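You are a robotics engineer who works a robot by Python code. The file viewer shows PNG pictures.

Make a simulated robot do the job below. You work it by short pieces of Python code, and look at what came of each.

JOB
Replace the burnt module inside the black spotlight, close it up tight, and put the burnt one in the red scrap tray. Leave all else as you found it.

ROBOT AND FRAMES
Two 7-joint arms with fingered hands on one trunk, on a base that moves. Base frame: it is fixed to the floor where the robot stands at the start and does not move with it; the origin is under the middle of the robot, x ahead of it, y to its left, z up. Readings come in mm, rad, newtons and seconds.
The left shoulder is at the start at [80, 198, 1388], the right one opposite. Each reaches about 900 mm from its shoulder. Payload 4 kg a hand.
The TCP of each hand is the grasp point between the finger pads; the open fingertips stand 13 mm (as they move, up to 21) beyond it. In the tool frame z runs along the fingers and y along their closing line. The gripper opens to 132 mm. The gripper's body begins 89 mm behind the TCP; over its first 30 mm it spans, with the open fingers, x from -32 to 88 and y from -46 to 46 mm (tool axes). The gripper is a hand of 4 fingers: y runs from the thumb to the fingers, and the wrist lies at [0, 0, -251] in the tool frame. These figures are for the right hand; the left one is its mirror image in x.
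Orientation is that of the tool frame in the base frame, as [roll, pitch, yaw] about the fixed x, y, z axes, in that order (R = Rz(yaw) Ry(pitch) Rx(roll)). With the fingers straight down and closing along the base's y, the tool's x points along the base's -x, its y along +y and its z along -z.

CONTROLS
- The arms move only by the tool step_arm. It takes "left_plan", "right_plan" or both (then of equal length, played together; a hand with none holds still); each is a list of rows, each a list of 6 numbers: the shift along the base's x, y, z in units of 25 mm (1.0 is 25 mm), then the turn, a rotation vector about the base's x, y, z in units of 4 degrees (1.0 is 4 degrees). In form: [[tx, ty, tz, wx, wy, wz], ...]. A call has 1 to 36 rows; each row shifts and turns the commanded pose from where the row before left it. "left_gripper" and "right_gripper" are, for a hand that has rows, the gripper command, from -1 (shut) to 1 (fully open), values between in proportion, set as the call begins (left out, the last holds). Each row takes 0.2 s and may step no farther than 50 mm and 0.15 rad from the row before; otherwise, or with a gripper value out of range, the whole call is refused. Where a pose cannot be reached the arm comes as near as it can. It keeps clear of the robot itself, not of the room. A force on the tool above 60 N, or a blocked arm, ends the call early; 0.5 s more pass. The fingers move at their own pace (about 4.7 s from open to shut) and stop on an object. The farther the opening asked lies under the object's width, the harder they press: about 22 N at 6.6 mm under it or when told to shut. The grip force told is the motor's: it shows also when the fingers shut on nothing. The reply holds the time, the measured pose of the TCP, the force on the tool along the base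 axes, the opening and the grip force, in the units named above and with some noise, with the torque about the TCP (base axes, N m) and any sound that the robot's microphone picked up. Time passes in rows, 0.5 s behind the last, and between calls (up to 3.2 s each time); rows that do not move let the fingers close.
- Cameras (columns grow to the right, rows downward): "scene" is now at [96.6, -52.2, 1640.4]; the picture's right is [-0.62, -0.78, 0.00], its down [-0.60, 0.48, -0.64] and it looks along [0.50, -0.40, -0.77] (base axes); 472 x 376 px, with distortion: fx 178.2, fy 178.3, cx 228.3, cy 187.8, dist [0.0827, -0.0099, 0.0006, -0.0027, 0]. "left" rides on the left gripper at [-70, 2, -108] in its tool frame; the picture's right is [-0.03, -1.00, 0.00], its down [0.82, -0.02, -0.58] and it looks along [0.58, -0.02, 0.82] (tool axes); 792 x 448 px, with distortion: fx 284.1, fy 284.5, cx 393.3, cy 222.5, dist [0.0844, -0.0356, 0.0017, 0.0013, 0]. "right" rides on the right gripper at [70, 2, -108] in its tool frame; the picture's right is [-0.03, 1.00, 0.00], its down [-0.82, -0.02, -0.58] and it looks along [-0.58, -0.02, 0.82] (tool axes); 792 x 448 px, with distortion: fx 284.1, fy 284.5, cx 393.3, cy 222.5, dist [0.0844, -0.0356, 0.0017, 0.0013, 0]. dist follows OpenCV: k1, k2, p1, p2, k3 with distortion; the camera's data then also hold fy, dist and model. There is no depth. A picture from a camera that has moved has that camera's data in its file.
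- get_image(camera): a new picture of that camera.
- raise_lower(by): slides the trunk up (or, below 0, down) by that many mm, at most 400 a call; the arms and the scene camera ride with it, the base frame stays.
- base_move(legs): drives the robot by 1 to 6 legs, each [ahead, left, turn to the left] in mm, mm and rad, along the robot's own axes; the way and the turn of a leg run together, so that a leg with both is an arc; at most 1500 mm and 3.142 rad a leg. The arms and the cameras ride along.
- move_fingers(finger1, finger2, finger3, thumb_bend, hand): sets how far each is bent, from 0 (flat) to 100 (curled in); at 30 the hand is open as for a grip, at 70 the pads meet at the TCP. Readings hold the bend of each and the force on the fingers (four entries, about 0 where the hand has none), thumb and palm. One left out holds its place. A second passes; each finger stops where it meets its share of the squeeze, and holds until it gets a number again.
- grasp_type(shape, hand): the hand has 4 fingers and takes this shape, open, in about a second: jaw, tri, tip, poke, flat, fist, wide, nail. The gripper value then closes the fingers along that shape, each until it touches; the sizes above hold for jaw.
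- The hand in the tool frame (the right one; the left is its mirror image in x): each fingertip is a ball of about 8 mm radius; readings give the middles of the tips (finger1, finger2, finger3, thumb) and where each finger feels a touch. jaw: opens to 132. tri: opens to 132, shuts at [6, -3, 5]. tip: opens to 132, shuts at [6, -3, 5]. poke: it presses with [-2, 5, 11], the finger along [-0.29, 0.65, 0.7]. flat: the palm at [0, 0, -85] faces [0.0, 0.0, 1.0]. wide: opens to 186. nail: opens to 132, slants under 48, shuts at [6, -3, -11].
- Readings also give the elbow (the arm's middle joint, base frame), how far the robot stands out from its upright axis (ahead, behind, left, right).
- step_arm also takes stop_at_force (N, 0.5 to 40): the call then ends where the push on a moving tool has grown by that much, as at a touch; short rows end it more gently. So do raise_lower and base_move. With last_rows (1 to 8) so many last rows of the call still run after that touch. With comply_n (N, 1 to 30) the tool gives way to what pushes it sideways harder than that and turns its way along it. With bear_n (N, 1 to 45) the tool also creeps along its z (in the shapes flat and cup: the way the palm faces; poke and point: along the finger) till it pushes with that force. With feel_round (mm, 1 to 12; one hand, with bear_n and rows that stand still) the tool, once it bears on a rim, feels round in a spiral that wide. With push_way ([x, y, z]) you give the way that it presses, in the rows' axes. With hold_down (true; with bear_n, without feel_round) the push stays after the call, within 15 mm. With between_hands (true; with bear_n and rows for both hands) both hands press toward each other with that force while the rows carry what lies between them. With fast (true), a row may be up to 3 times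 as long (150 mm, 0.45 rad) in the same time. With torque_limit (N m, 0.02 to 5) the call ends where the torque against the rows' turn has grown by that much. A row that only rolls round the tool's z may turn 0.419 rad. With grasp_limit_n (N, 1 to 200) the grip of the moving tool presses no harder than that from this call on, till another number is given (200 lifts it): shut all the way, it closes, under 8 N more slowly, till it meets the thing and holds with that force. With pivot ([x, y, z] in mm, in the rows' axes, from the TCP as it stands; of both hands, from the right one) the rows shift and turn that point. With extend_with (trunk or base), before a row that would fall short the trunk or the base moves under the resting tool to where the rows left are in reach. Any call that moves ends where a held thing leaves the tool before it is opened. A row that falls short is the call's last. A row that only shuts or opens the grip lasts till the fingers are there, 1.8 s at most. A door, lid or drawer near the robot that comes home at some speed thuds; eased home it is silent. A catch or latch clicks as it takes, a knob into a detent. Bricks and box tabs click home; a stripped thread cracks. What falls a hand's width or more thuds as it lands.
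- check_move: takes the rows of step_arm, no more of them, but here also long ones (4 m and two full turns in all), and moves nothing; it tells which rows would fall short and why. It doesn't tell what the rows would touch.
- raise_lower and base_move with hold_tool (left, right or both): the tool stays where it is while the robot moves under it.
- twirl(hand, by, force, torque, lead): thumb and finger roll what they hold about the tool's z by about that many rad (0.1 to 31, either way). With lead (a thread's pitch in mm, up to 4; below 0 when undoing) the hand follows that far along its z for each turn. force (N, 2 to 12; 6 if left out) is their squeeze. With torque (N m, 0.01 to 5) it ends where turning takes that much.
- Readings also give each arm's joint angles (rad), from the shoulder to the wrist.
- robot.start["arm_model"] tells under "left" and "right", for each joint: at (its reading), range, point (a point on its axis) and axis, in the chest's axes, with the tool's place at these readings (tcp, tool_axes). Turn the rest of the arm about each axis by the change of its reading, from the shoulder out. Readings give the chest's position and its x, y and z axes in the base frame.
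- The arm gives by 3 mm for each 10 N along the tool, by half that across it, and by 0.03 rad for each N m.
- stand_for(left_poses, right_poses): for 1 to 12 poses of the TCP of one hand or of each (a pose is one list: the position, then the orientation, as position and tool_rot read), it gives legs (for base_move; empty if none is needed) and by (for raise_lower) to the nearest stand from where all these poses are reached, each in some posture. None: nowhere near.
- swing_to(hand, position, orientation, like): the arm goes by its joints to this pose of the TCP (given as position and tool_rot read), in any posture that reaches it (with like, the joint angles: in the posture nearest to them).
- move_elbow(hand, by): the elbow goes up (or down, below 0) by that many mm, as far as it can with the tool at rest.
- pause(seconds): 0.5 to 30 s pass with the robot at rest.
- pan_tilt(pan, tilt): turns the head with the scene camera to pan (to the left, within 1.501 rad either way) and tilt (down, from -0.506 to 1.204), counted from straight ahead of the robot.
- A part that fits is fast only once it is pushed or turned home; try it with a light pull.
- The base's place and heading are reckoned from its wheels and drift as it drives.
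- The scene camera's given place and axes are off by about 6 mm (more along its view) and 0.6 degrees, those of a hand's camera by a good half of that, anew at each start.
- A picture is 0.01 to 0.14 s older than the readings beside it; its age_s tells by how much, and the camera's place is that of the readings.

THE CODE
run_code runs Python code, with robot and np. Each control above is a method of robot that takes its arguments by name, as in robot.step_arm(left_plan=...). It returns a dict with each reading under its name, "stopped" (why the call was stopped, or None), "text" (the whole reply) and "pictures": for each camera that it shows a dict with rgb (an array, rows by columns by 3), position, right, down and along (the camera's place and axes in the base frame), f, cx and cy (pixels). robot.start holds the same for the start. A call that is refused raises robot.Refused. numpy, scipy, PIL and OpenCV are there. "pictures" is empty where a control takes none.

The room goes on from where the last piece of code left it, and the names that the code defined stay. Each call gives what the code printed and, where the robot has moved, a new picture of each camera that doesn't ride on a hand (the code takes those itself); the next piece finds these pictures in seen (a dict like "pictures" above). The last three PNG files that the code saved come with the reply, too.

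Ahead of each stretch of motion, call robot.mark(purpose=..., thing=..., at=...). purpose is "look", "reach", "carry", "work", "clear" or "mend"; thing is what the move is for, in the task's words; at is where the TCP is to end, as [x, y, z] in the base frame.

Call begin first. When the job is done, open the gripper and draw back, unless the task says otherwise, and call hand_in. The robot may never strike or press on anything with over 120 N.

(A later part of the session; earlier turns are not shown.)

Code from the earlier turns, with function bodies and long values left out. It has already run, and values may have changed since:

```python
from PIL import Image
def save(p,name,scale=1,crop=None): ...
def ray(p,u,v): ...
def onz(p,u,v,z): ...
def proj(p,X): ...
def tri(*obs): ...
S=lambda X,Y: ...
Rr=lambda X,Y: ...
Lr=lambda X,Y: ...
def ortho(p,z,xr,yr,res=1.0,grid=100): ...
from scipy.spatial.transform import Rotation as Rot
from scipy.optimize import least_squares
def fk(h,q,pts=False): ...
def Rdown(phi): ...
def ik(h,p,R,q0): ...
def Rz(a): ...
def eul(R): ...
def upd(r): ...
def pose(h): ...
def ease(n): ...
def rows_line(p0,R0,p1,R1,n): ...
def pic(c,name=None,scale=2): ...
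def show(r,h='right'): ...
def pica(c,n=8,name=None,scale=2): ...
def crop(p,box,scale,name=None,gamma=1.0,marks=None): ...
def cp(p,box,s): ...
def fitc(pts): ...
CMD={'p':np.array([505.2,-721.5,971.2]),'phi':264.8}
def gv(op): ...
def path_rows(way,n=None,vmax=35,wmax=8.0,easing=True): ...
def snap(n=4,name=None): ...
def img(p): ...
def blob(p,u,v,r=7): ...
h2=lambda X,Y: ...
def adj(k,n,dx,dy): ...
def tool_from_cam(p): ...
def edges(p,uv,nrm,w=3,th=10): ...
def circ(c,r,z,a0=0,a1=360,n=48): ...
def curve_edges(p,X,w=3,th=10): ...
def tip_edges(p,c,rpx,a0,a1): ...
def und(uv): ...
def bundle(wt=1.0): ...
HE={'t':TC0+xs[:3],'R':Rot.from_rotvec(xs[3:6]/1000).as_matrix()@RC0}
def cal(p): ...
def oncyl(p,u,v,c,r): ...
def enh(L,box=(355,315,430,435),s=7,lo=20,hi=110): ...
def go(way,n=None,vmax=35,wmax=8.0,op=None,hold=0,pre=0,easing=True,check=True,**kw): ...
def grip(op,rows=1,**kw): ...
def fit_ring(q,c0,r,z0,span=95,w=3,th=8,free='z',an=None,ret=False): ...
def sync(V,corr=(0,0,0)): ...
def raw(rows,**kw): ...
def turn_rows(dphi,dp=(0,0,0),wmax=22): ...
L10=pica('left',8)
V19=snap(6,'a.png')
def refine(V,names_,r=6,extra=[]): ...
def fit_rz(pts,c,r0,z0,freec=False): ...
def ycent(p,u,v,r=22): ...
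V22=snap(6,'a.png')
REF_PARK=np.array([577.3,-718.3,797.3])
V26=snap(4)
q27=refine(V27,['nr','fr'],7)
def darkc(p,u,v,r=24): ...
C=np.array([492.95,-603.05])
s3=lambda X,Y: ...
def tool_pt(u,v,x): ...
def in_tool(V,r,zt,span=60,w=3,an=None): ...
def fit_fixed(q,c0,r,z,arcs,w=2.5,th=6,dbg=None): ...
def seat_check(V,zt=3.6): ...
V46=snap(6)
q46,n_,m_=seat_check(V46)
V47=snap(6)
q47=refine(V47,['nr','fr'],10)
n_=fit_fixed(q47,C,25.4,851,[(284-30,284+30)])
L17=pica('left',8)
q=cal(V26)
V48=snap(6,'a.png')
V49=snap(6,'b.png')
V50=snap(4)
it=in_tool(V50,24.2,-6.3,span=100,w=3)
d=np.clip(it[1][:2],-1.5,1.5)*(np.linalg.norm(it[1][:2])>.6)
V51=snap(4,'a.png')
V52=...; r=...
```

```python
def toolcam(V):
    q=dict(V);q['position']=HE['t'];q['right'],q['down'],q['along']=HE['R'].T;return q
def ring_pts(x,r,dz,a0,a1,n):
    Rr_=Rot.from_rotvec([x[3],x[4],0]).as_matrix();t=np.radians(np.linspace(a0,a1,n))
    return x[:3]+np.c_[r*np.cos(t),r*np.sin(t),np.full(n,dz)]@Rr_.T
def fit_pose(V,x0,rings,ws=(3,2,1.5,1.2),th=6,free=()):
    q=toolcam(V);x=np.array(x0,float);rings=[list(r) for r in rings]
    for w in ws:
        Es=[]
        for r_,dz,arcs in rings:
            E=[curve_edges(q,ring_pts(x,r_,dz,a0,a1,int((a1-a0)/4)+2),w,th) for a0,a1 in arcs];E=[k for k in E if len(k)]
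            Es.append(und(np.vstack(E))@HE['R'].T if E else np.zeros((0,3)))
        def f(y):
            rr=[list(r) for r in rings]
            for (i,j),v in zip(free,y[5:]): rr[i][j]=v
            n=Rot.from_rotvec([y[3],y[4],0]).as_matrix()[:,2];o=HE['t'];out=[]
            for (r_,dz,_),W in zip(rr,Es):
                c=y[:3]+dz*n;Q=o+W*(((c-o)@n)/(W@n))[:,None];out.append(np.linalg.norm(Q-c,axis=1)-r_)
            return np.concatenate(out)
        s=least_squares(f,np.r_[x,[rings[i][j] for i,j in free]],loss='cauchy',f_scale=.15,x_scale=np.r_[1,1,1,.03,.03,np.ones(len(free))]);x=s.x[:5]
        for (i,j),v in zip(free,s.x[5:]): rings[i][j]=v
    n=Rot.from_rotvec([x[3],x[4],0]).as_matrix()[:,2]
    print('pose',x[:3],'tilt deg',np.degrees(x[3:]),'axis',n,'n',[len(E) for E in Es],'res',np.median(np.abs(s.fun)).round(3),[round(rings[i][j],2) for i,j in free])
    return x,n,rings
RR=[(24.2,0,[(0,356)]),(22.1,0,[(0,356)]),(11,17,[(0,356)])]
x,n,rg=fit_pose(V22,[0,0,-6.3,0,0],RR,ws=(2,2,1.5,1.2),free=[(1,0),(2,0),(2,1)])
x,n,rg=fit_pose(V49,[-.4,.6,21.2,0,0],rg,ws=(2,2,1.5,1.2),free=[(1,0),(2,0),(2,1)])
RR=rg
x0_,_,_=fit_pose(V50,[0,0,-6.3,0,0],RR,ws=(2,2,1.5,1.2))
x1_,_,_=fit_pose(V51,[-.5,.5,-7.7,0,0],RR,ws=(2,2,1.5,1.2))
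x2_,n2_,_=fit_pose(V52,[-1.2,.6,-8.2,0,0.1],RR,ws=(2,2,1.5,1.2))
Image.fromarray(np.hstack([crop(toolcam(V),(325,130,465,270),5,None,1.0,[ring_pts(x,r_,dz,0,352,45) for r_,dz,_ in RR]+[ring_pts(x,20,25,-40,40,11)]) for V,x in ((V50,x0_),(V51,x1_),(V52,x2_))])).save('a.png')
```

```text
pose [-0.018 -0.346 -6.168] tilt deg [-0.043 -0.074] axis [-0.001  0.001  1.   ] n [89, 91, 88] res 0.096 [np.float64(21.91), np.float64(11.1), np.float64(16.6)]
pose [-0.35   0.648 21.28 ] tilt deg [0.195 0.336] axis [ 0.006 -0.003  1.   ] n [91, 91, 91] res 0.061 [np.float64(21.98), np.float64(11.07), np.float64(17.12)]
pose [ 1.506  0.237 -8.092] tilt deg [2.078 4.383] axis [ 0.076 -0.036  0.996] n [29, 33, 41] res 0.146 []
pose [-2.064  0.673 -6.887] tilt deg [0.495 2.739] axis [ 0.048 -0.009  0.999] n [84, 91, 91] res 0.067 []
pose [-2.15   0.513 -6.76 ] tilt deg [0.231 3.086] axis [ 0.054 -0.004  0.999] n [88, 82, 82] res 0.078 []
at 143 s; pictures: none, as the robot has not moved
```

View /workdir/runs/start0/a.png

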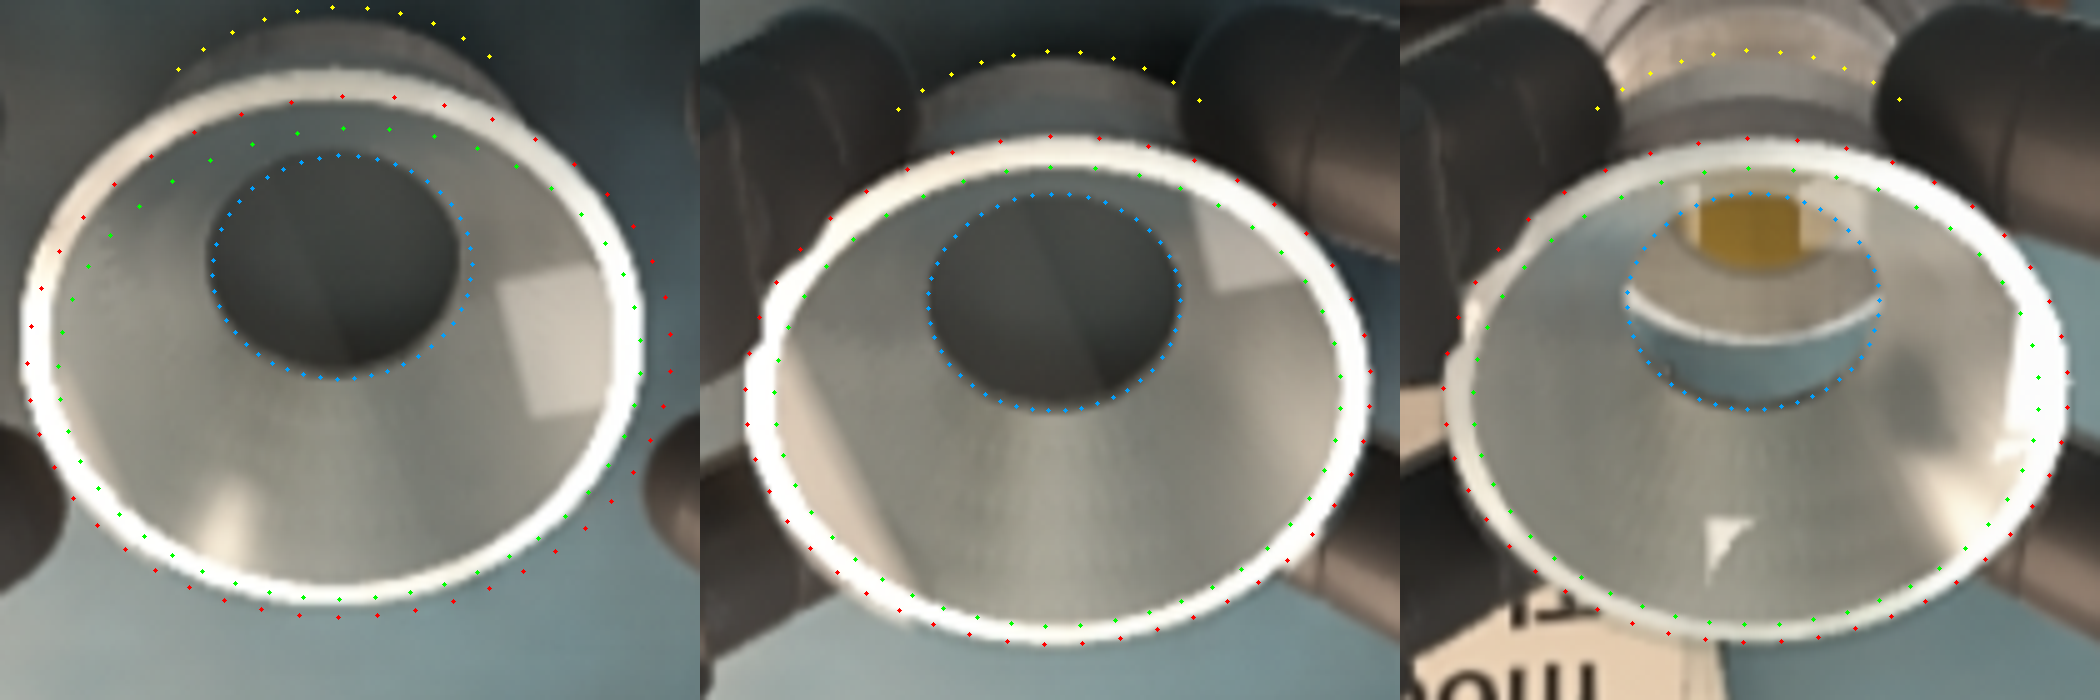

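```python
def refl_check(V,x0):
    q=refine(V,['nr','fr'],10);T,R=q['tool']
    x,n,_=fit_pose(V,x0,RR,ws=(2,1.5,1.2));cb=T+R@(x[:3]+25*n);ax=R@n
    nk=fit_fixed(q,C,25.4,851,[(284-35,284+35)])
    print('T',T,'collar bottom',cb,'axis',ax,'neck',nk);return q,x,cb,ax,nk[0]
q52,x2_,cb,ax,nk=refl_check(V52,x2_)
print('module',fit_fixed(q52,(493.5,-602.3),17.1,863.3,[(284-45,284+45)],w=1.5,th=3))
q48=cal(V48);a_=fit_fixed(q48,C,25.4,851,[(284-70,284+100)],w=3);b_=fit_fixed(q48,C,17.1,863.3,[(0,358)],w=3);print(a_,b_,b_[0]-a_[0])
MOFF=np.array([0.07,0.8])
T,R=q52['tool'];w=np.cross(ax,[0,0,-1]);Rw=Rot.from_rotvec(w).as_matrix()
goal=np.r_[nk+MOFF,866.5];Tn=goal-Rw@(cb-T);d=Tn-T;print(d,np.degrees(w))
TILT=w.copy();CMD['p']=T.copy()
r=raw([np.r_[d/25,np.degrees(w)/4]/3]*3);V53=snap(6)
q53,x3_,cb,ax,nk=refl_check(V53,x2_);print('to go',nk+MOFF-cb[:2])
crop(q53,(315,85,475,270),7,'b.png',1.0,[circ(nk+MOFF,17.1,863.3)])
L19=pica('left',8);crop(L19,(355,355,430,435),12,'c.png',1.0)
```

```text
refine [-0.469  0.46   0.524  0.099  0.146 -0.298] [ 0.328  0.275 -0.221 -0.062]
pose [-2.15   0.513 -6.76 ] tilt deg [0.231 3.086] axis [ 0.054 -0.004  0.999] n [88, 82, 82] res 0.078 []
T [ 494.384 -601.028  893.114] collar bottom [ 493.731 -600.256  874.917] axis [ 0.014 -0.046 -0.999] neck (array([ 493.321, -603.192]), 38, 0.03)
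module (array([ 493.716, -602.848]), 43, 0.1)
(array([ 494.599, -603.981]), 80, 0.12) (array([ 494.22 , -602.944]), 172, 0.1) [-0.379  1.037]
[-0.089 -2.974 -8.482] [2.642 0.792 0.   ]
t 144.0 stopped None
right pos [ 491.  -603.1  883.9] phi 284.1 z [-0.017  0.046 -0.999] F [0.4, 0.2, -0.5] T [0.02, -0.01, 0.04] open 24.9 grip 6.7
 q [0.415, -0.478, 0.995, 1.374, 2.199, 2.496, -1.628] ff [4.6, 5.2, 5.4, 0.0, 4.9, 0.0] chest [106.2, -282.0, 1350.5]
 extra {'right_touch': [[14.0, 13.9, 3.0], [-14.9, 18.1, 2.7], [-16.9, -16.5, 3.3], [14.0, -14.2, 3.1]], "right joints allow a turn about the tool's z of": [4.887, -1.571]}
 cmd {'p': array([ 494.295, -604.002,  884.632]), 'phi': np.float64(284.0)}
pic 80 right [ 509.2 -677.6  990. ] sd [0. 0. 0.] tcp [ 491.  -603.1  883.9] 0
refine [ 0.2    0.215  0.051  0.051 -0.01  -0.477] [-0.012  0.334 -0.042 -0.294]
pose [-2.132  0.529 -6.795] tilt deg [0.124 3.144] axis [ 0.055 -0.002  0.998] n [88, 81, 82] res 0.069 []
T [ 492.292 -604.068  885.54 ] collar bottom [ 491.315 -602.549  867.44 ] axis [-0.003 -0.003 -1.   ] neck (array([ 493.302, -603.101]), 38, 0.04)
to go [2.057 0.248]
pic 81 left [ 366.7 -209.2 1041.2] sd [0. 0. 0.] tcp [ 491.  -603.1  883.9] 0
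at 144 s; pictures: scene, b.png, c.png
```

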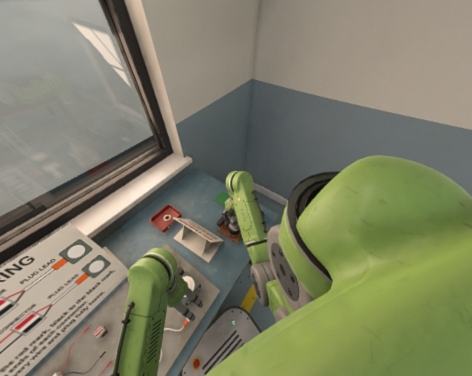

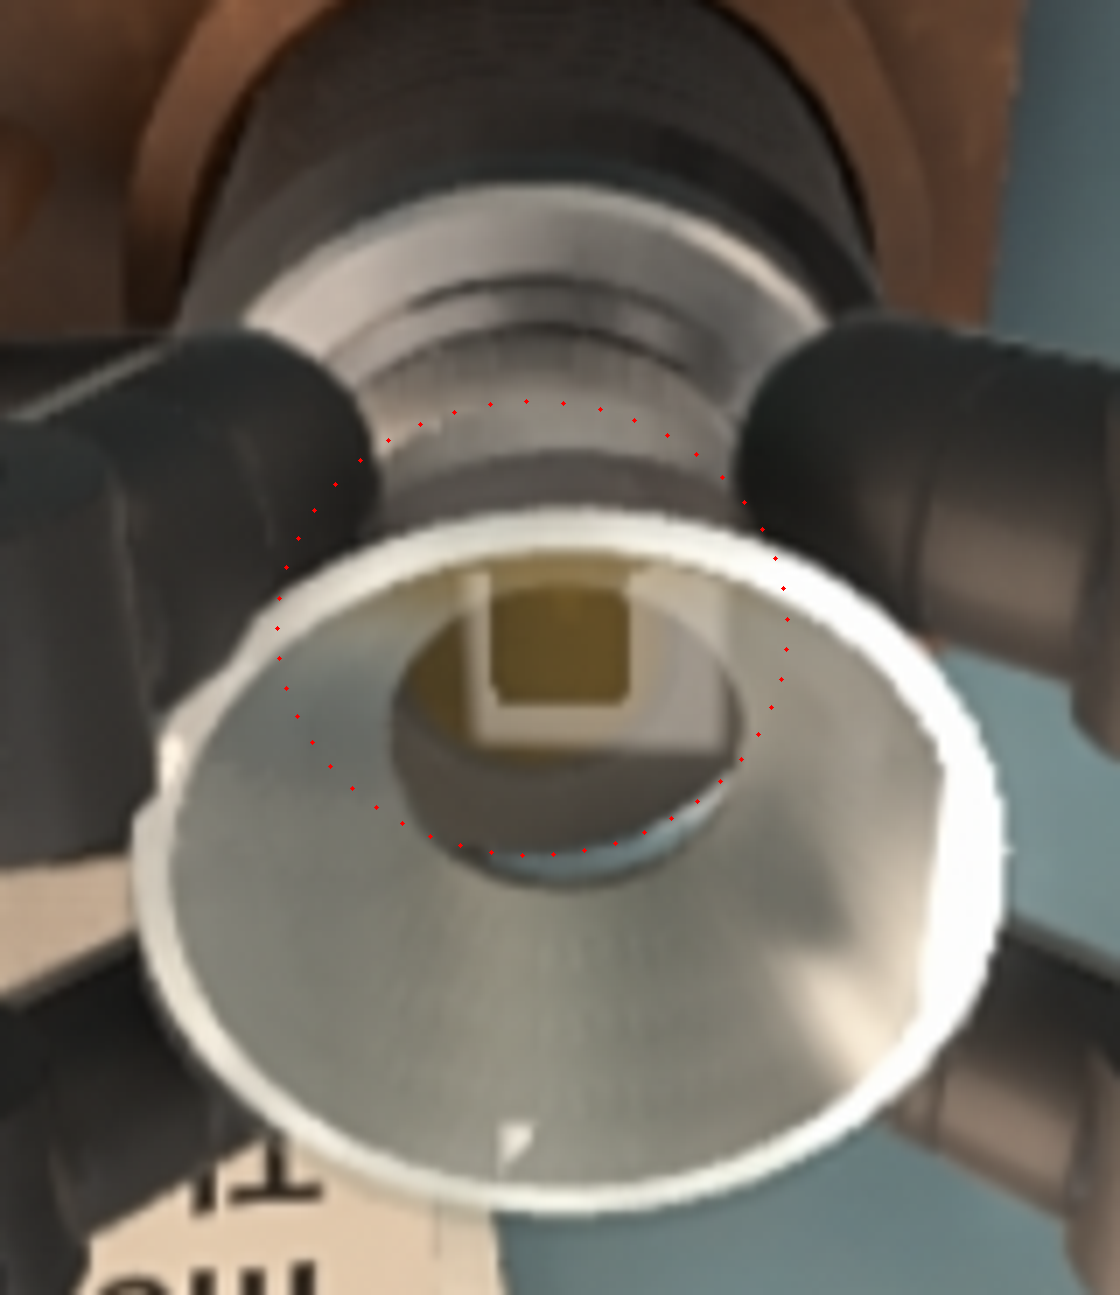

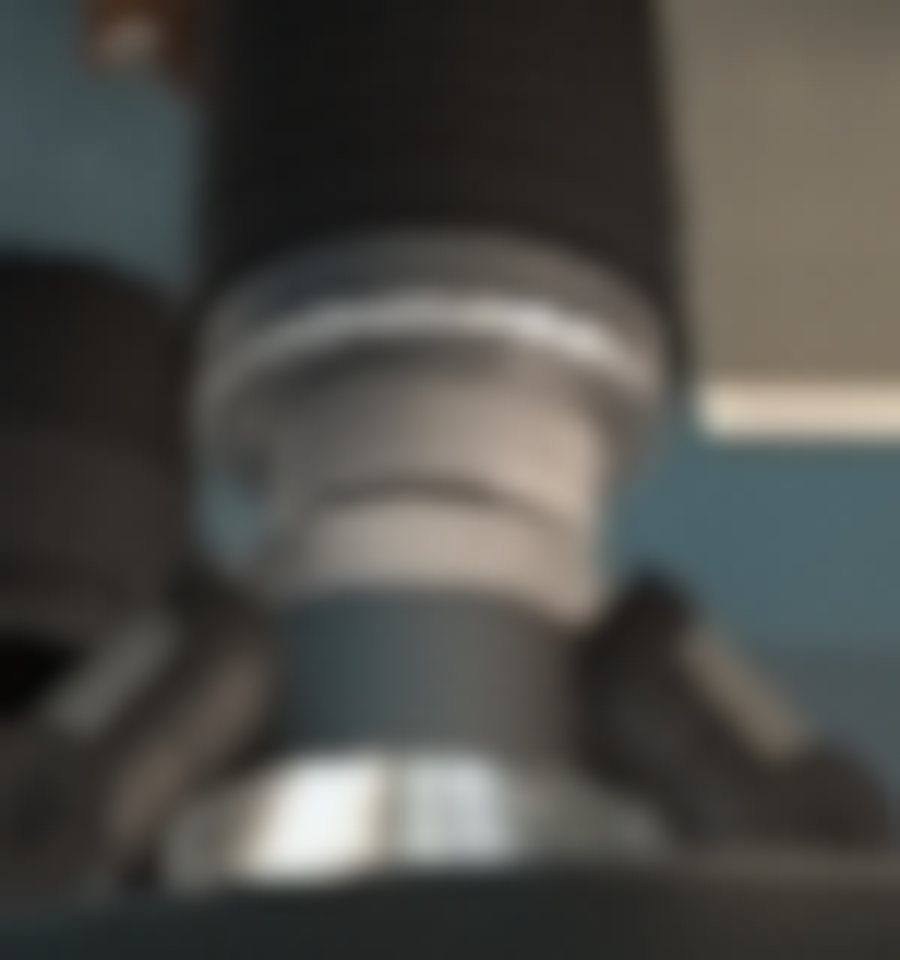

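```python
r=raw([np.r_[1.9/25,.2/25,-2/25,0,0,0]/2]*2+[[0]*6]);V54=snap(6)
q54,x3_,cb,ax,nk=refl_check(V54,x3_);e_=nk+MOFF-cb[:2];print('to go',e_)
if np.linalg.norm(e_)<.65:
    r=raw([[0,0,-1/25,0,0,0]]*11,stop_at_force=2.5);V55=snap(6)
    q55,x3_,cb,ax,nk=refl_check(V55,x3_);print('to go',nk+MOFF-cb[:2])
    crop(q55,(315,85,475,270),7,'b.png',1.0)
L19=pica('left',8);crop(L19,(355,355,430,435),12,'c.png',1.0)
```

```text
t 144.7 stopped None
right pos [ 492.5 -603.9  883.3] phi 284.1 z [-0.019  0.047 -0.999] F [0.2, 1.2, 0.7] T [0.0, -0.01, -0.03] open 24.3 grip 5.9
 q [0.412, -0.466, 0.984, 1.37, 2.206, 2.485, -1.62] ff [4.5, 5.5, 5.9, 0.1, 3.9, 0.0] chest [106.2, -282.0, 1350.5]
 extra {'right_touch': [[14.6, 14.3, 3.5], [-14.9, 17.2, 3.3], [-16.3, -17.4, 2.5], [14.3, -15.3, 3.0]], "right joints allow a turn about the tool's z of": [4.887, -1.571]}
 cmd {'p': array([ 496.195, -603.802,  882.632]), 'phi': np.float64(284.0)}
pic 82 right [ 511.8 -678.   987. ] sd [0. 0. 0.] tcp [ 492.5 -603.9  883.3] 0
refine [ 0.023  0.611  0.489  0.151 -0.063 -0.04 ] [ 0.167  0.139 -0.206  0.067]
pose [-1.915 -0.112 -6.77 ] tilt deg [-0.529  3.075] axis [0.054 0.009 0.999] n [86, 91, 91] res 0.057 []
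T [ 494.535 -603.988  883.067] collar bottom [ 493.921 -602.545  864.933] axis [-0.016 -0.004 -1.   ] neck (array([ 493.54 , -603.183]), 38, 0.04)
to go [-0.311  0.162]
t 147.0 stopped stopped in row 9 (right hand): the force on the tool changed by as much as was asked; the commanded pose now lies on the row's line, as far along as the tool got
right pos [ 493.8 -605.3  874.8] phi 284.1 z [-0.019  0.047 -0.999] F [0.0, -0.1, -0.8] T [0.01, -0.03, 0.0] open 25.4 grip 5.6
 q [0.415, -0.454, 0.955, 1.372, 2.229, 2.456, -1.6] ff [4.3, 5.9, 6.1, 0.0, 4.8, 0.0] chest [106.1, -282.0, 1350.5]
 extra {'right_touch': [[13.5, 15.1, 2.6], [-15.1, 17.5, 3.2], [-15.4, -16.4, 3.1], [13.6, -14.6, 1.7]], "right joints allow a turn about the tool's z of": [4.887, -1.571], 'stopped in row 9 (right hand)': "the force on the tool changed by as much as was asked; the commanded pose now lies on the row's line, as far along as the tool got"}
 cmd {'p': array([ 496.195, -603.802,  882.632]), 'phi': np.float64(284.0)}
pic 83 right [ 512.3 -678.3  980.5] sd [0. 0. 0.] tcp [ 493.8 -605.3  874.8] 0
refine [-0.926 -0.404  0.161 -0.188  0.457 -1.084] [ 0.284  0.581 -0.008 -0.599]
pose [-2.318  0.26  -6.655] tilt deg [1.172 1.316] axis [ 0.023 -0.02   1.   ] n [84, 77, 66] res 0.104 []
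T [ 494.208 -605.424  876.134] collar bottom [ 493.694 -602.773  857.915] axis [ 0.007  0.032 -0.999] neck (array([ 493.322, -603.148]), 38, 0.04)
to go [-0.302  0.425]
pic 84 left [ 366.7 -209.2 1041.2] sd [0. 0. 0.] tcp [ 493.8 -605.3  874.8] 0
at 147 s; pictures: scene, b.png, c.png
```

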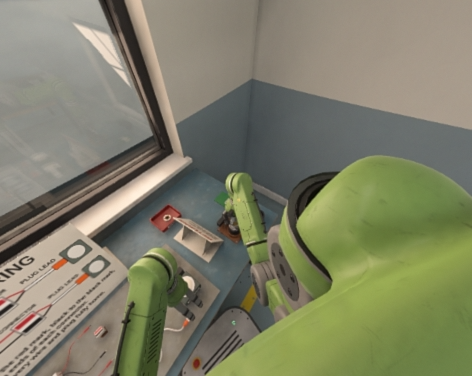

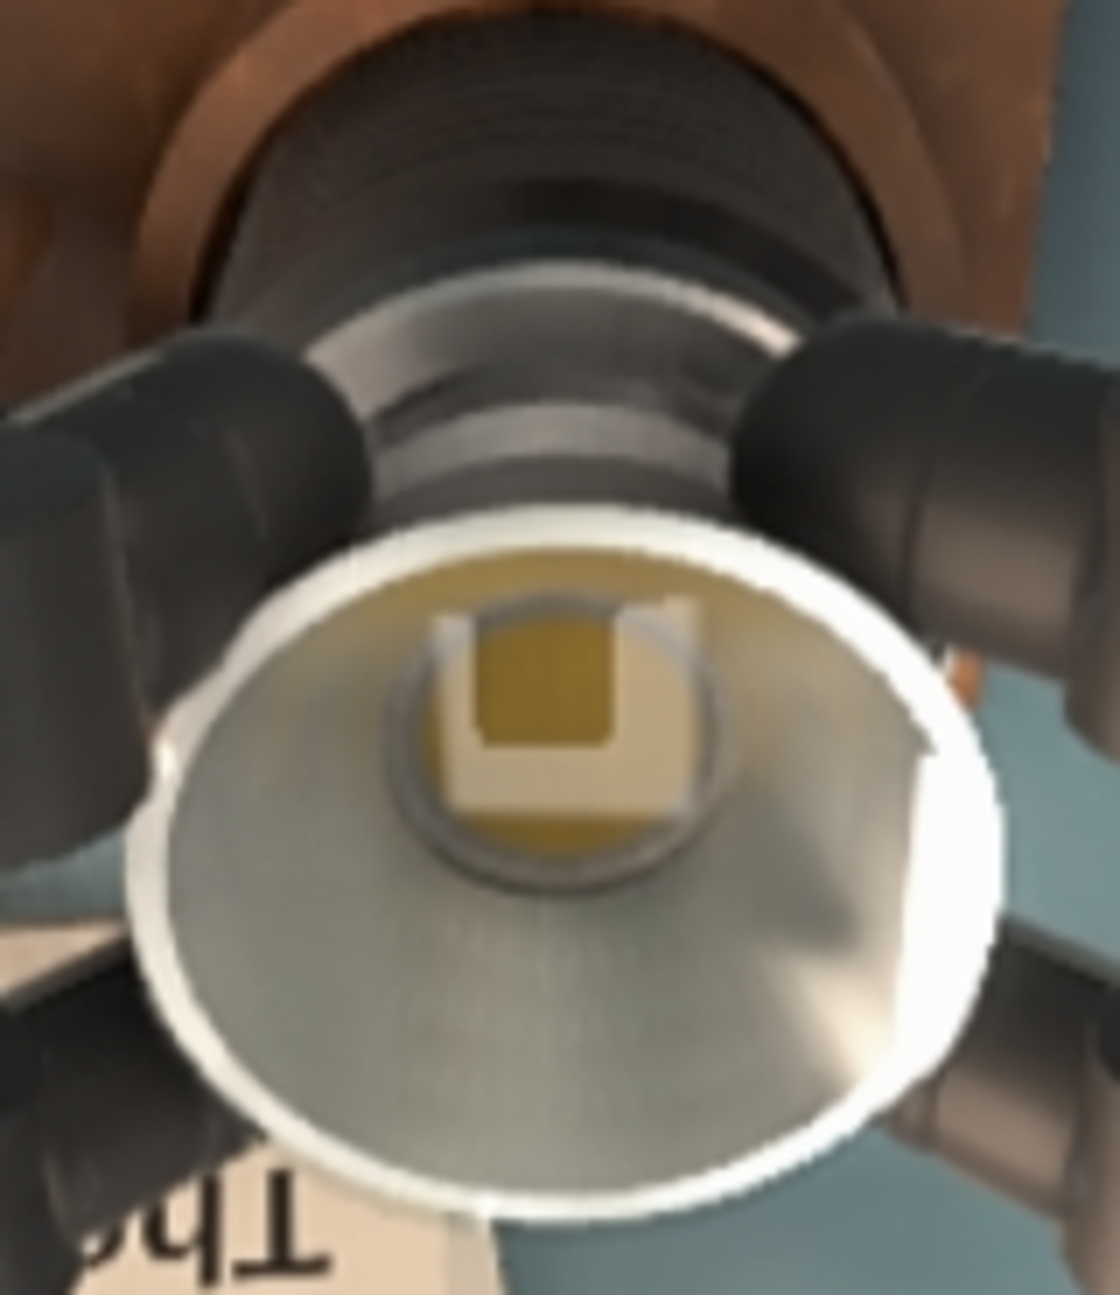

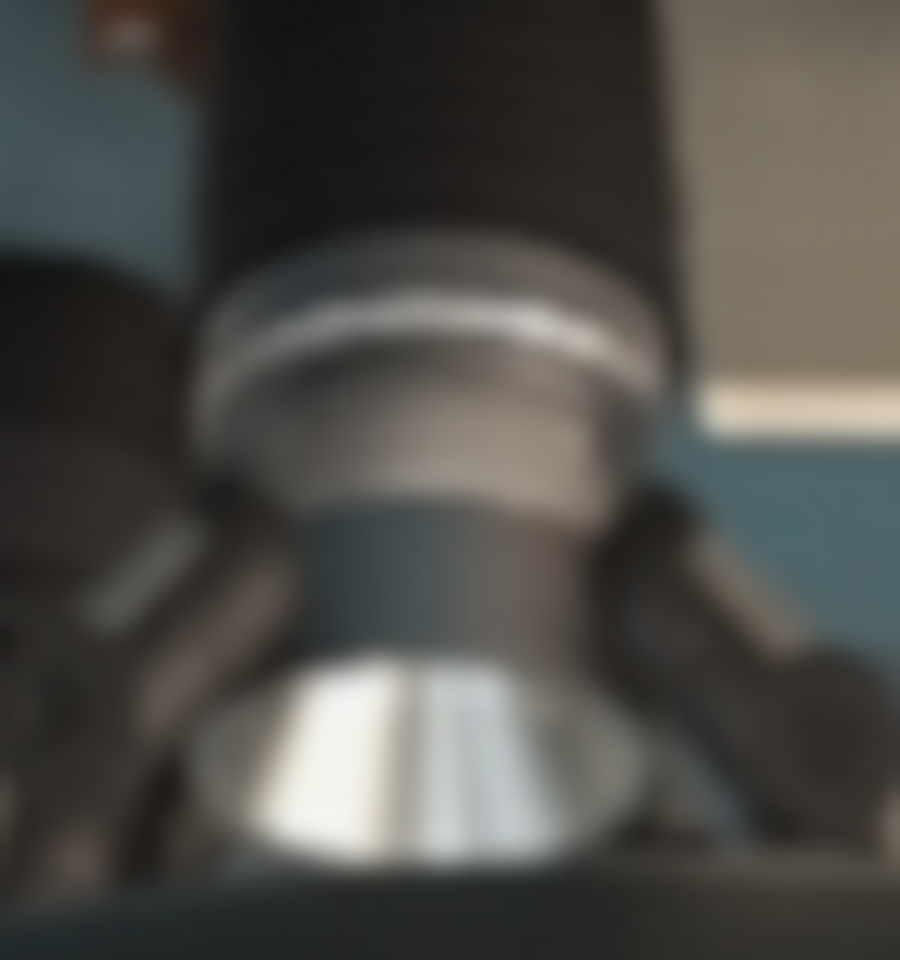

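```python
robot.mark(purpose='clear',thing='reflector of the black spotlight',at=[493.6,-603,908])
r=grip(58);V56=snap(6)
q56,x4_,cb,ax,nk=refl_check(V56,[-2.3,.3,-6.6,0,.05]);T,R=q56['tool'];print('rim',T+R@x4_[:3])
crop(q56,(300,85,490,270),6,'b.png',1.0)
if abs((T+R@x4_[:3])[2]-883)<1.6:
    CMD['p']=T.copy();CMD['phi']=284.1
    w=np.cross(R[:,2],[0,0,-1.])
    robot.mark(purpose='reach',thing='barrel of the black spotlight',at=[473.5,-744.7,818])
    rows,end=path_rows([(493.6,-603.5,906,286),(489,-640,915,298),(477,-725,885,322),(473.5,-744.7,850,330)],vmax=22,wmax=7)
    rows=np.array(rows);k=len(rows);rows[2:,3:5]+=np.degrees(w[:2])/4/(k-2)
    # exact turn: compose the rows and take out what is left of the lean
    Rf=R.copy()
    for rw in rows: Rf=Rot.from_rotvec(np.radians(rw[3:]*4)).as_matrix()@Rf
    rows[-3:,3:5]+=np.degrees(np.cross(Rf[:,2],[0,0,-1.])[:2])/4/3
    t=robot.check_move(right_plan=rows.tolist())['text'];print(t[:80]);assert t.startswith('every')
    r=raw(rows,right_gripper=gv(64));V57=snap(6,'a.png');print(cal(V57)['tool'][0],in_tool(V57,28.45,24.5,span=95,w=5))
```

```text
t 148.3 stopped None
right pos [ 493.8 -605.3  874.8] phi 284.1 z [-0.019  0.047 -0.999] F [-0.3, -0.3, 0.1] T [-0.01, 0.01, 0.02] open 58.3 grip 0.0
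 q [0.415, -0.454, 0.955, 1.372, 2.229, 2.456, -1.6] ff [0.0, 0.0, 0.0, 0.0, 0.1, 0.0] chest [106.1, -282.0, 1350.5]
 extra {'left_mean force': [0.02, -0.08, 0.01], 'right_mean force': [0.06, 0.23, 0.03], "right joints allow a turn about the tool's z of": [4.887, -1.571]}
pic 85 right [ 512.3 -678.3  980.5] sd [0. 0. 0.] tcp [ 493.8 -605.3  874.8] 0
refine [-0.878 -0.381  0.12  -0.173  0.429 -0.975] [ 0.252  0.518  0.009 -0.54 ]
pose [-2.728  0.159 -6.194] tilt deg [0.917 1.83 ] axis [ 0.032 -0.016  0.999] n [83, 79, 72] res 0.1 []
T [ 494.28  -605.403  876.088] collar bottom [ 493.707 -602.552  857.423] axis [ 0.005  0.022 -1.   ] neck (array([ 493.364, -603.181]), 38, 0.04)
rim [ 493.57  -603.104  882.416]
every row is in reach
right fingertips at the last pose, as now bent (base frame
t 151.4 stopped None
right pos [ 472.7 -743.6  848. ] phi 329.8 z [-0.001  0.002 -1.   ] F [0.6, -1.1, -0.5] T [-0.01, 0.01, 0.02] open 63.7 grip 0.0
 q [0.745, -0.311, 1.002, 1.044, 2.391, 2.157, -2.539] ff [0.1, 0.1, 0.1, 0.0, 0.0, 0.0] chest [106.1, -282.4, 1350.5]
 extra {"right joints allow a turn about the tool's z of": [5.76, -0.524]}
 cmd {'p': array([ 473.5, -744.7,  850. ]), 'phi': np.float64(330.00000000000006)}
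pic 86 right [ 533.1 -780.8  955.5] sd [0. 0. 0.] tcp [ 472.7 -743.6  848. ] 0
[ 473.512 -743.856  847.449] (array([-0.31 ,  0.252, 22.892]), array([ -0.452,   0.001, -22.891]), (60, 0.05))
at 151 s; pictures: scene, b.png, a.png
```

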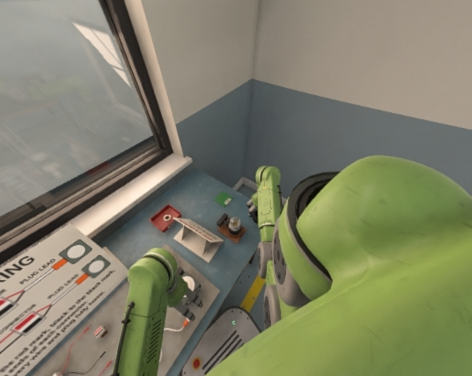

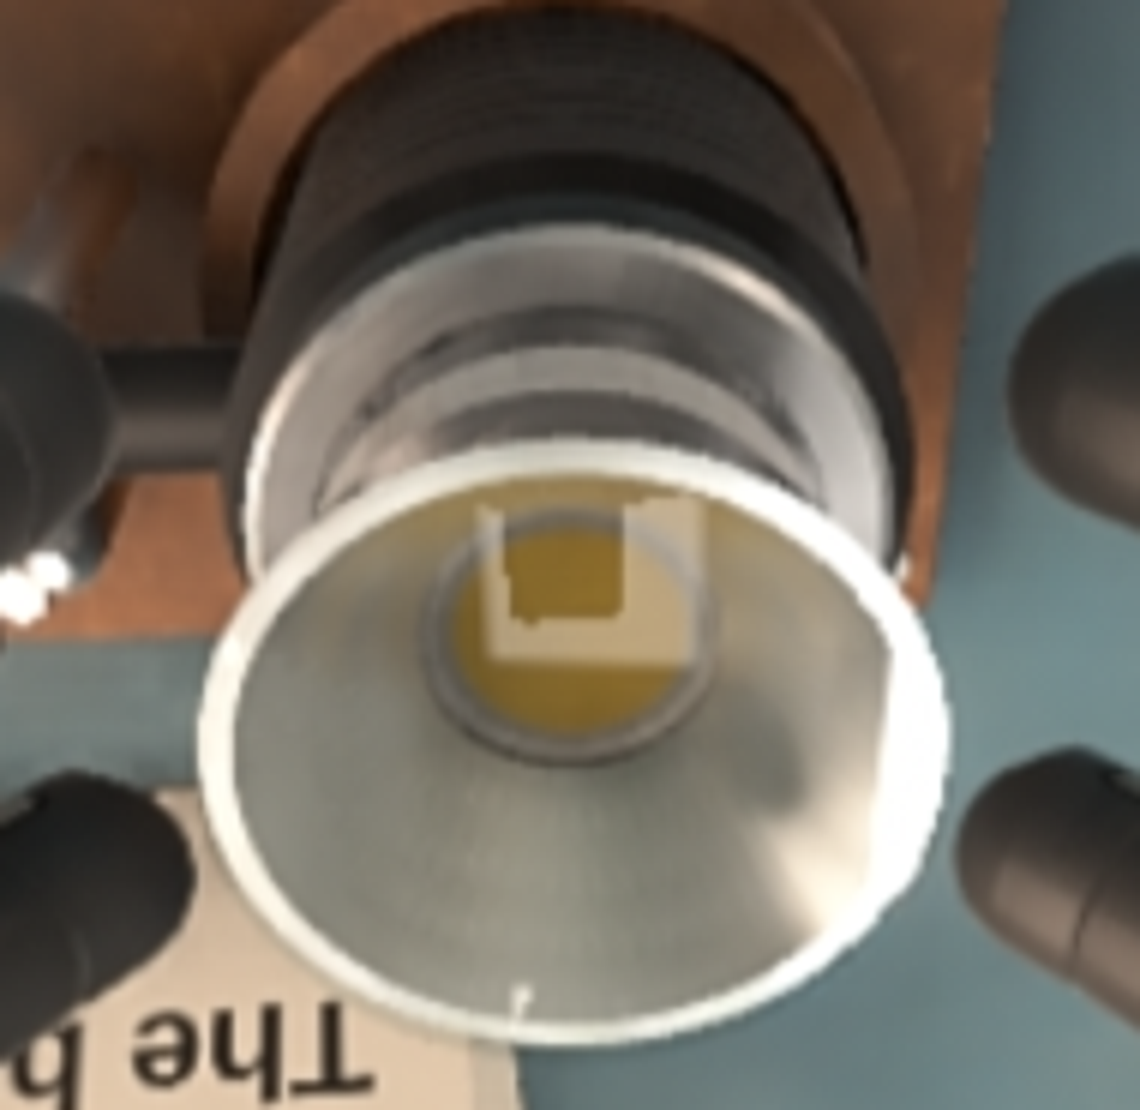

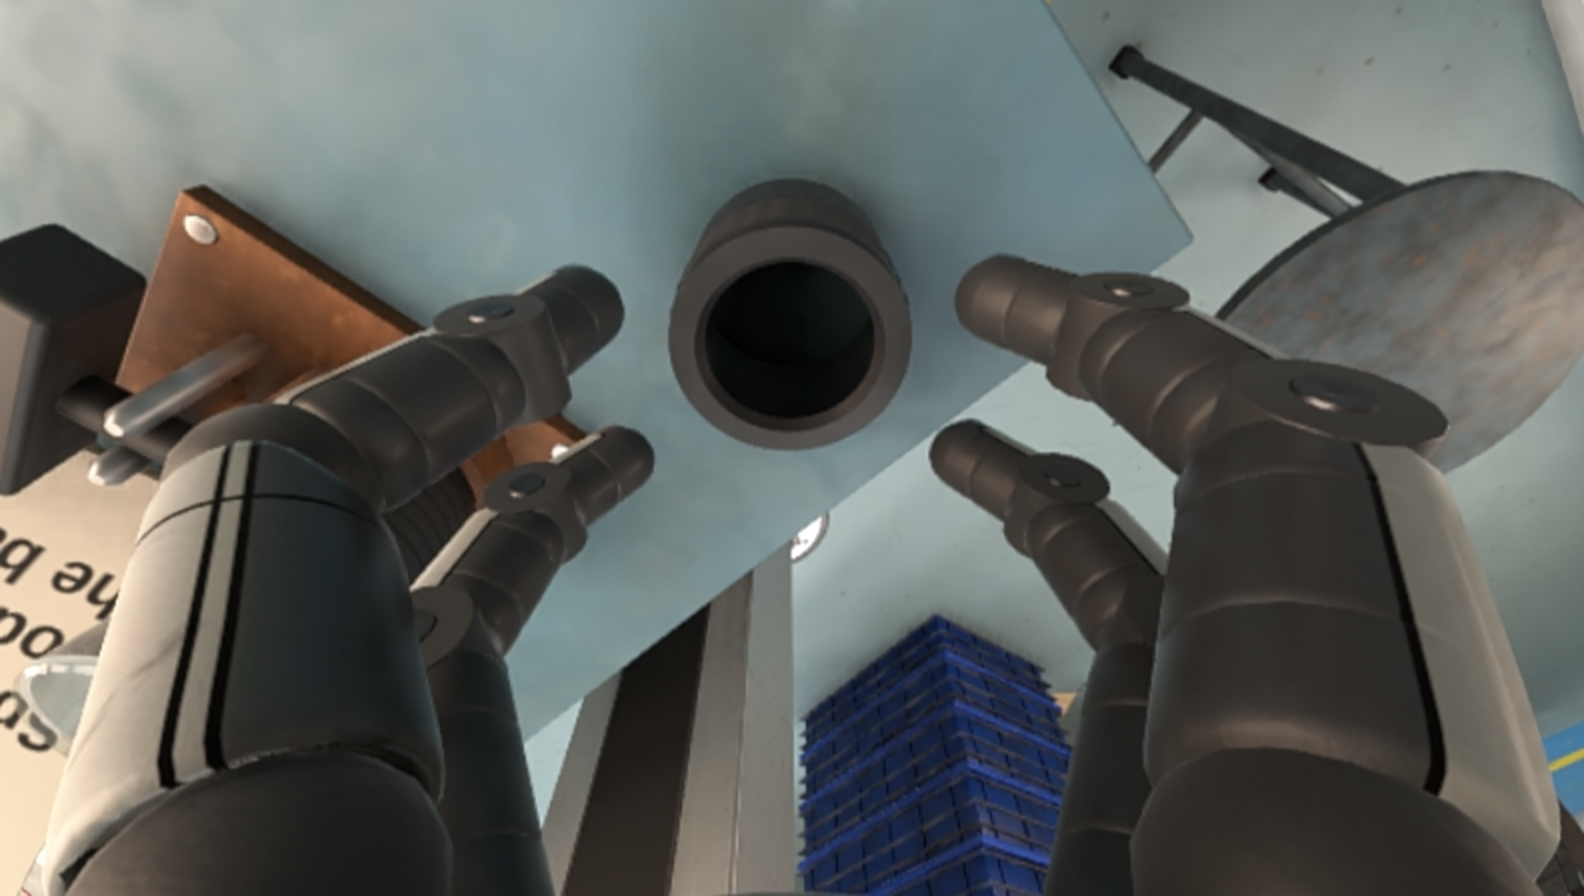

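```python
L20=pica('left',8)
Image.fromarray(np.hstack([crop(L10,(360,355,425,432),12,None,0.8),crop(L20,(360,357,425,434),12,None,0.8)])).save('c.png')
sync(V57);CMD['phi']=329.8;x,y,z=CMD['p']
r=go([(x-.4,y,z-30.3,329.8)],vmax=9);V58=snap(6);print(in_tool(V58,28.45,-7.4,span=95,w=6))
BR=[(28.45,0,[(70,290)]),(28.45,45,[(-45,45)])]
crop(toolcam(V58),(300,85,490,280),6,'b.png',0.6,[ring_pts(np.r_[0,0,-7.4,0,0],r_,dz,0,352,45) for r_,dz,_ in BR])
```

```text
pic 87 left [ 366.7 -209.5 1041.2] sd [0. 0. 0.] tcp [ 472.7 -743.6  848. ] 0
rows 4
t 152.5 stopped None
right pos [ 470.9 -744.5  816.9] phi 329.6 z [-0.     0.002 -1.   ] F [-0.1, -0.7, 0.4] T [0.0, 0.02, 0.01] open 63.7 grip 0.1
 q [0.747, -0.283, 0.918, 1.033, 2.45, 2.054, -2.48] ff [0.0, 0.1, 0.0, 0.1, 0.0, 0.1] chest [106.2, -282.4, 1350.5]
 extra {"right joints allow a turn about the tool's z of": [5.585, -0.524]}
 meas-cmd [-2.212 -0.644 -0.249] -0.22
pic 88 right [ 532.7 -780.7  927. ] sd [0. 0. 0.] tcp [ 470.9 -744.5  816.9] 0
(array([ 1.384, -0.191, -6.708]), array([ 1.316, -0.549,  6.702]), (57, 0.04))
at 152 s; pictures: scene, c.png, b.png
```

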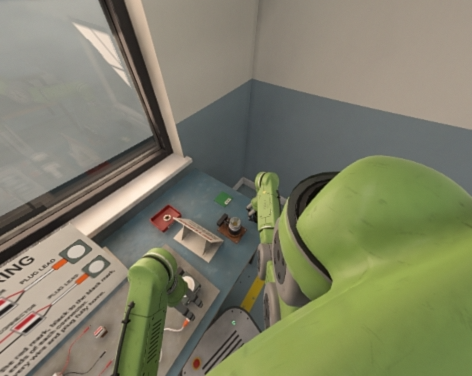

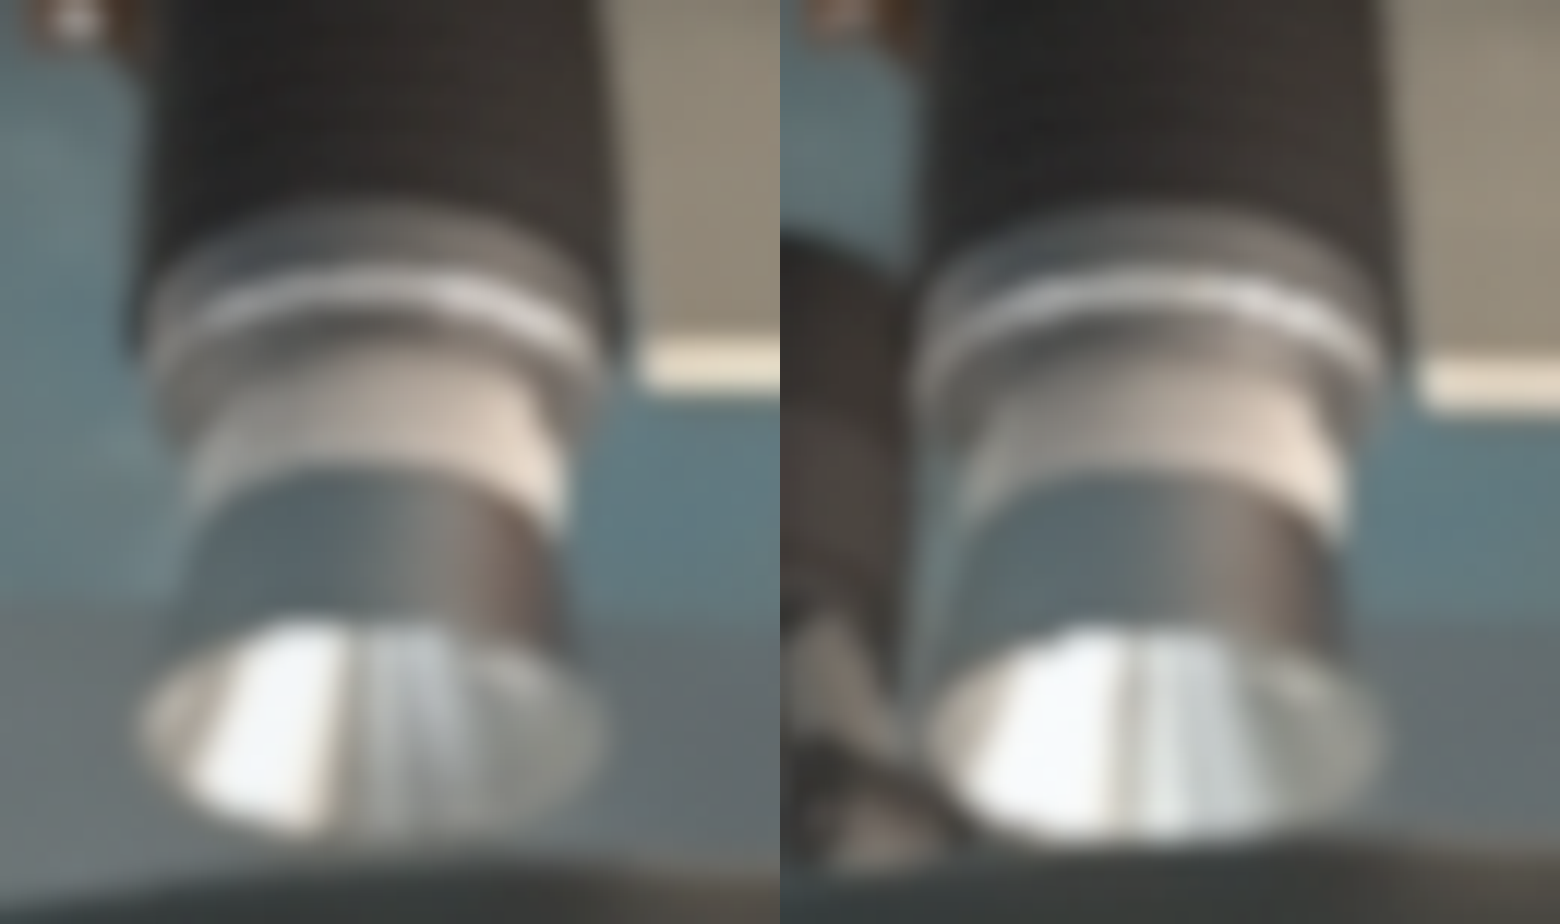

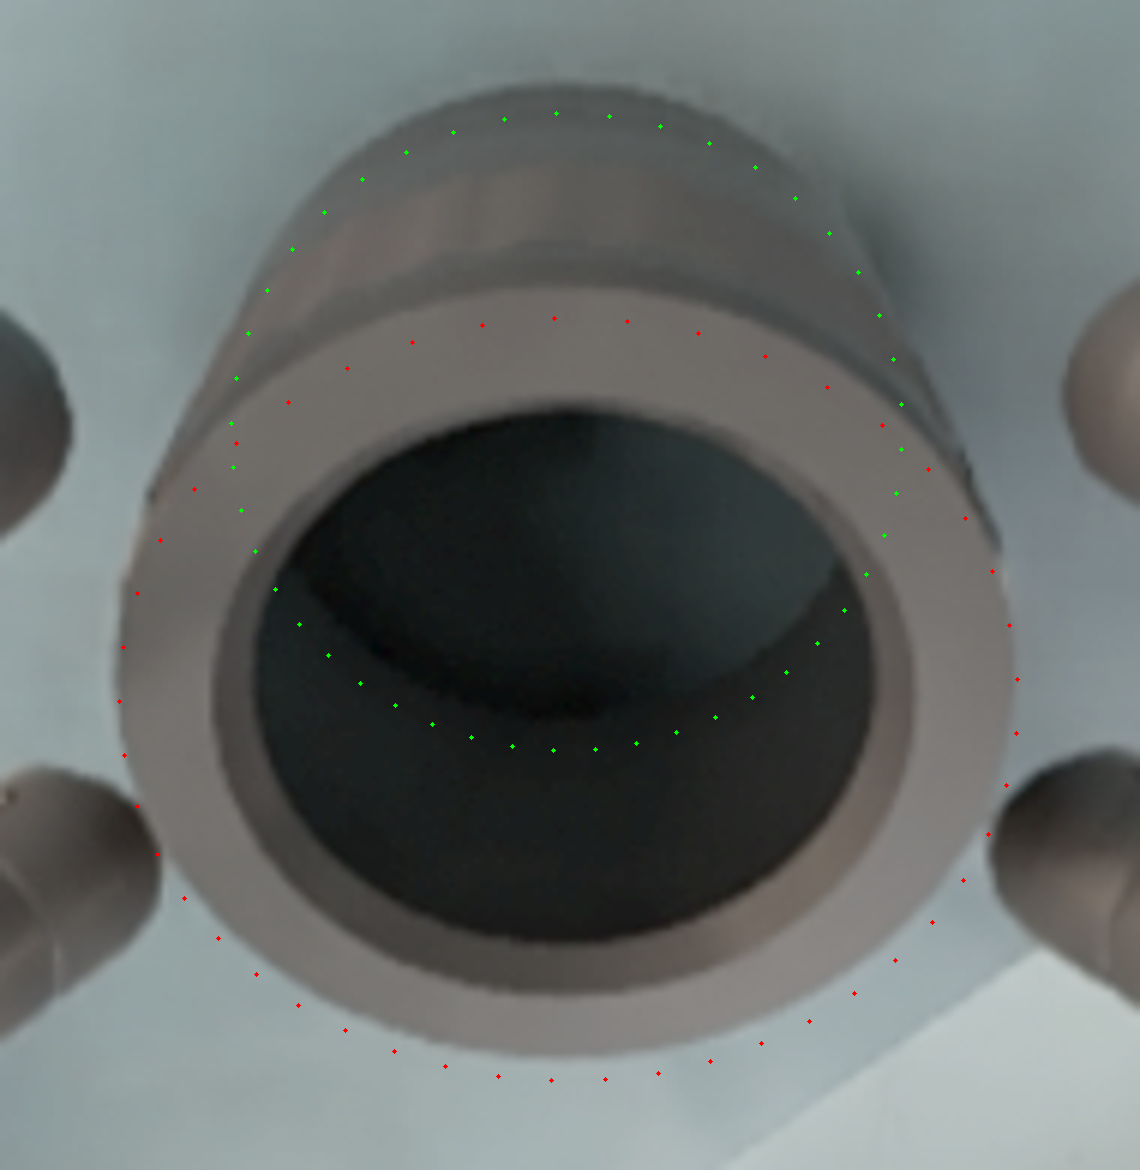

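```python
BR=[(28.45,0,[(70,290),(-35,35)]),(28.45,45,[(-45,45)]),(22.0,0,[(60,300)])]
xb,nb,rg=fit_pose(V58,[1.38,-.19,-6.7,0,0],BR,ws=(2,1.5,1.2),th=3,free=[(2,0)]);BR=rg
print('true axis in tool',cal(V58)['tool'][1].T@np.array([0,0,-1.]))
fit_pose(V57,[-.3,.25,22.9,0,0],BR,ws=(2,1.5,1.2),th=3);fit_pose(V19,[0,-.3,-8,0,0],BR,ws=(2,1.5,1.2),th=3)
r=raw([[1.1/25,-.45/25,-.5/25,0,0,0]]+[[0]*6]*6,right_gripper=-1,grasp_limit_n=200);V59=snap(4)
xb,nb,_=fit_pose(V59,[0,0,-7.2,0,0],BR,ws=(3,2,1.5,1.2),th=3)
```

```text
pose [ 1.592 -0.195 -7.065] tilt deg [-0.057  0.633] axis [0.011 0.001 1.   ] n [72, 23, 62] res 0.042 [np.float64(22.35)]
true axis in tool [0.004 0.    1.   ]
pose [-0.096  0.245 22.425] tilt deg [-0.137  0.652] axis [0.011 0.002 1.   ] n [76, 24, 62] res 0.049 []
pose [ 0.124 -0.395 -8.314] tilt deg [-0.351  0.573] axis [0.01  0.006 1.   ] n [76, 24, 61] res 0.053 []
t 154.2 stopped None
right pos [ 473.4 -742.9  818.2] phi 329.7 z [ 0.001  0.    -1.   ] F [0.1, 0.1, 0.0] T [-0.01, -0.02, -0.01] open 40.8 grip 21.9
 q [0.745, -0.278, 0.913, 1.03, 2.454, 2.047, -2.475] ff [21.6, 20.8, 19.6, 0.0, 20.4, 0.0] chest [106.2, -282.4, 1350.5]
 extra {'left_mean force': [0.01, 0.2, 0.13], 'right_mean force': [0.23, 0.17, -0.03], 'right_touch': [[16.1, 24.6, 5.1], [-15.7, 23.7, 5.5], [-16.2, -22.8, 4.8], [17.0, -22.4, 5.1]], "right joints allow a turn about the tool's z of": [5.585, -0.524]}
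 cmd {'p': array([ 474.212, -744.306,  816.649]), 'phi': np.float64(329.8)}
pic 89 right [ 533.2 -781.4  925. ] sd [0. 0. 0.] tcp [ 473.4 -742.9  818.2] 0
pose [ 0.597  0.61  -8.959] tilt deg [-0.142  0.334] axis [0.006 0.002 1.   ] n [76, 24, 62] res 0.046 []
at 154 s; pictures: scene
```

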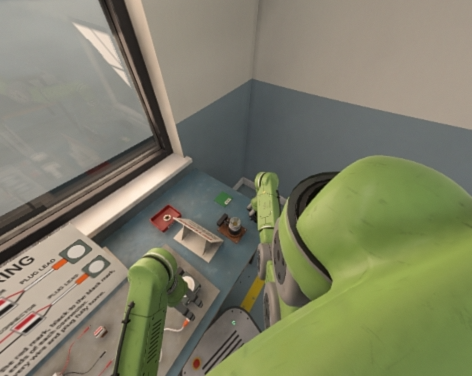

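```python
CMD['p']=np.array([473.6,-744.,817.]);CMD['phi']=329.7
robot.mark(purpose='carry',thing='barrel of the black spotlight',at=[493.4,-603,883])
r=go([(473.6,-744,850,331),(477,-715,915,340),(488,-635,940,353),(493.2,-602.5,928,358)],vmax=24);V60=snap(6,'a.png')
xb,nb,_=fit_pose(V60,xb,BR,ws=(3,2,1.5,1.2),th=3)
q=cal(V60);T,R=q['tool'];print(T,R[:,2])
crop(q,(300,20,490,280),5,'b.png',0.7,[circ((493.4,-603.15),25.4,851),circ((493.5,-602.8),24.2,883)])
L21=pica('left',8);crop(L21,(355,355,430,435),12,'c.png',1.0)
```

```text
rows 13
t 157.3 stopped None
right pos [ 492.  -601.6  930.7] phi 358.2 z [-0.001  0.005 -1.   ] F [-0.5, -0.9, -1.4] T [-0.03, -0.01, -0.03] open 40.8 grip 22.1
 q [0.382, -0.698, 1.4, 1.187, 2.22, 2.419, -2.847] ff [21.3, 22.1, 20.5, 0.0, 23.3, 0.0] chest [107.1, -281.6, 1355.1]
 extra {'right_touch': [[15.7, 25.0, 4.7], [-16.0, 23.2, 5.8], [-16.4, -23.2, 5.3], [15.9, -23.0, 4.9]], "right joints allow a turn about the tool's z of": [6.109, 0.0]}
 meas-cmd [-1.2  0.9  2.7] 0.17
pic 90 right [ 562.5 -606.1 1038.9] sd [0. 0. 0.] tcp [ 492.  -601.6  930.7] 0
pose [ 0.374  0.696 -8.94 ] tilt deg [-0.139  0.282] axis [0.005 0.002 1.   ] n [66, 23, 60] res 0.062 []
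[ 492.795 -601.72   930.675] [-0.001  0.003 -1.   ]
pic 91 left [ 366.6 -209.1 1041.2] sd [0. 0. 0.] tcp [ 492.  -601.6  930.7] 0
at 157 s; pictures: scene, a.png, b.png, c.png
```

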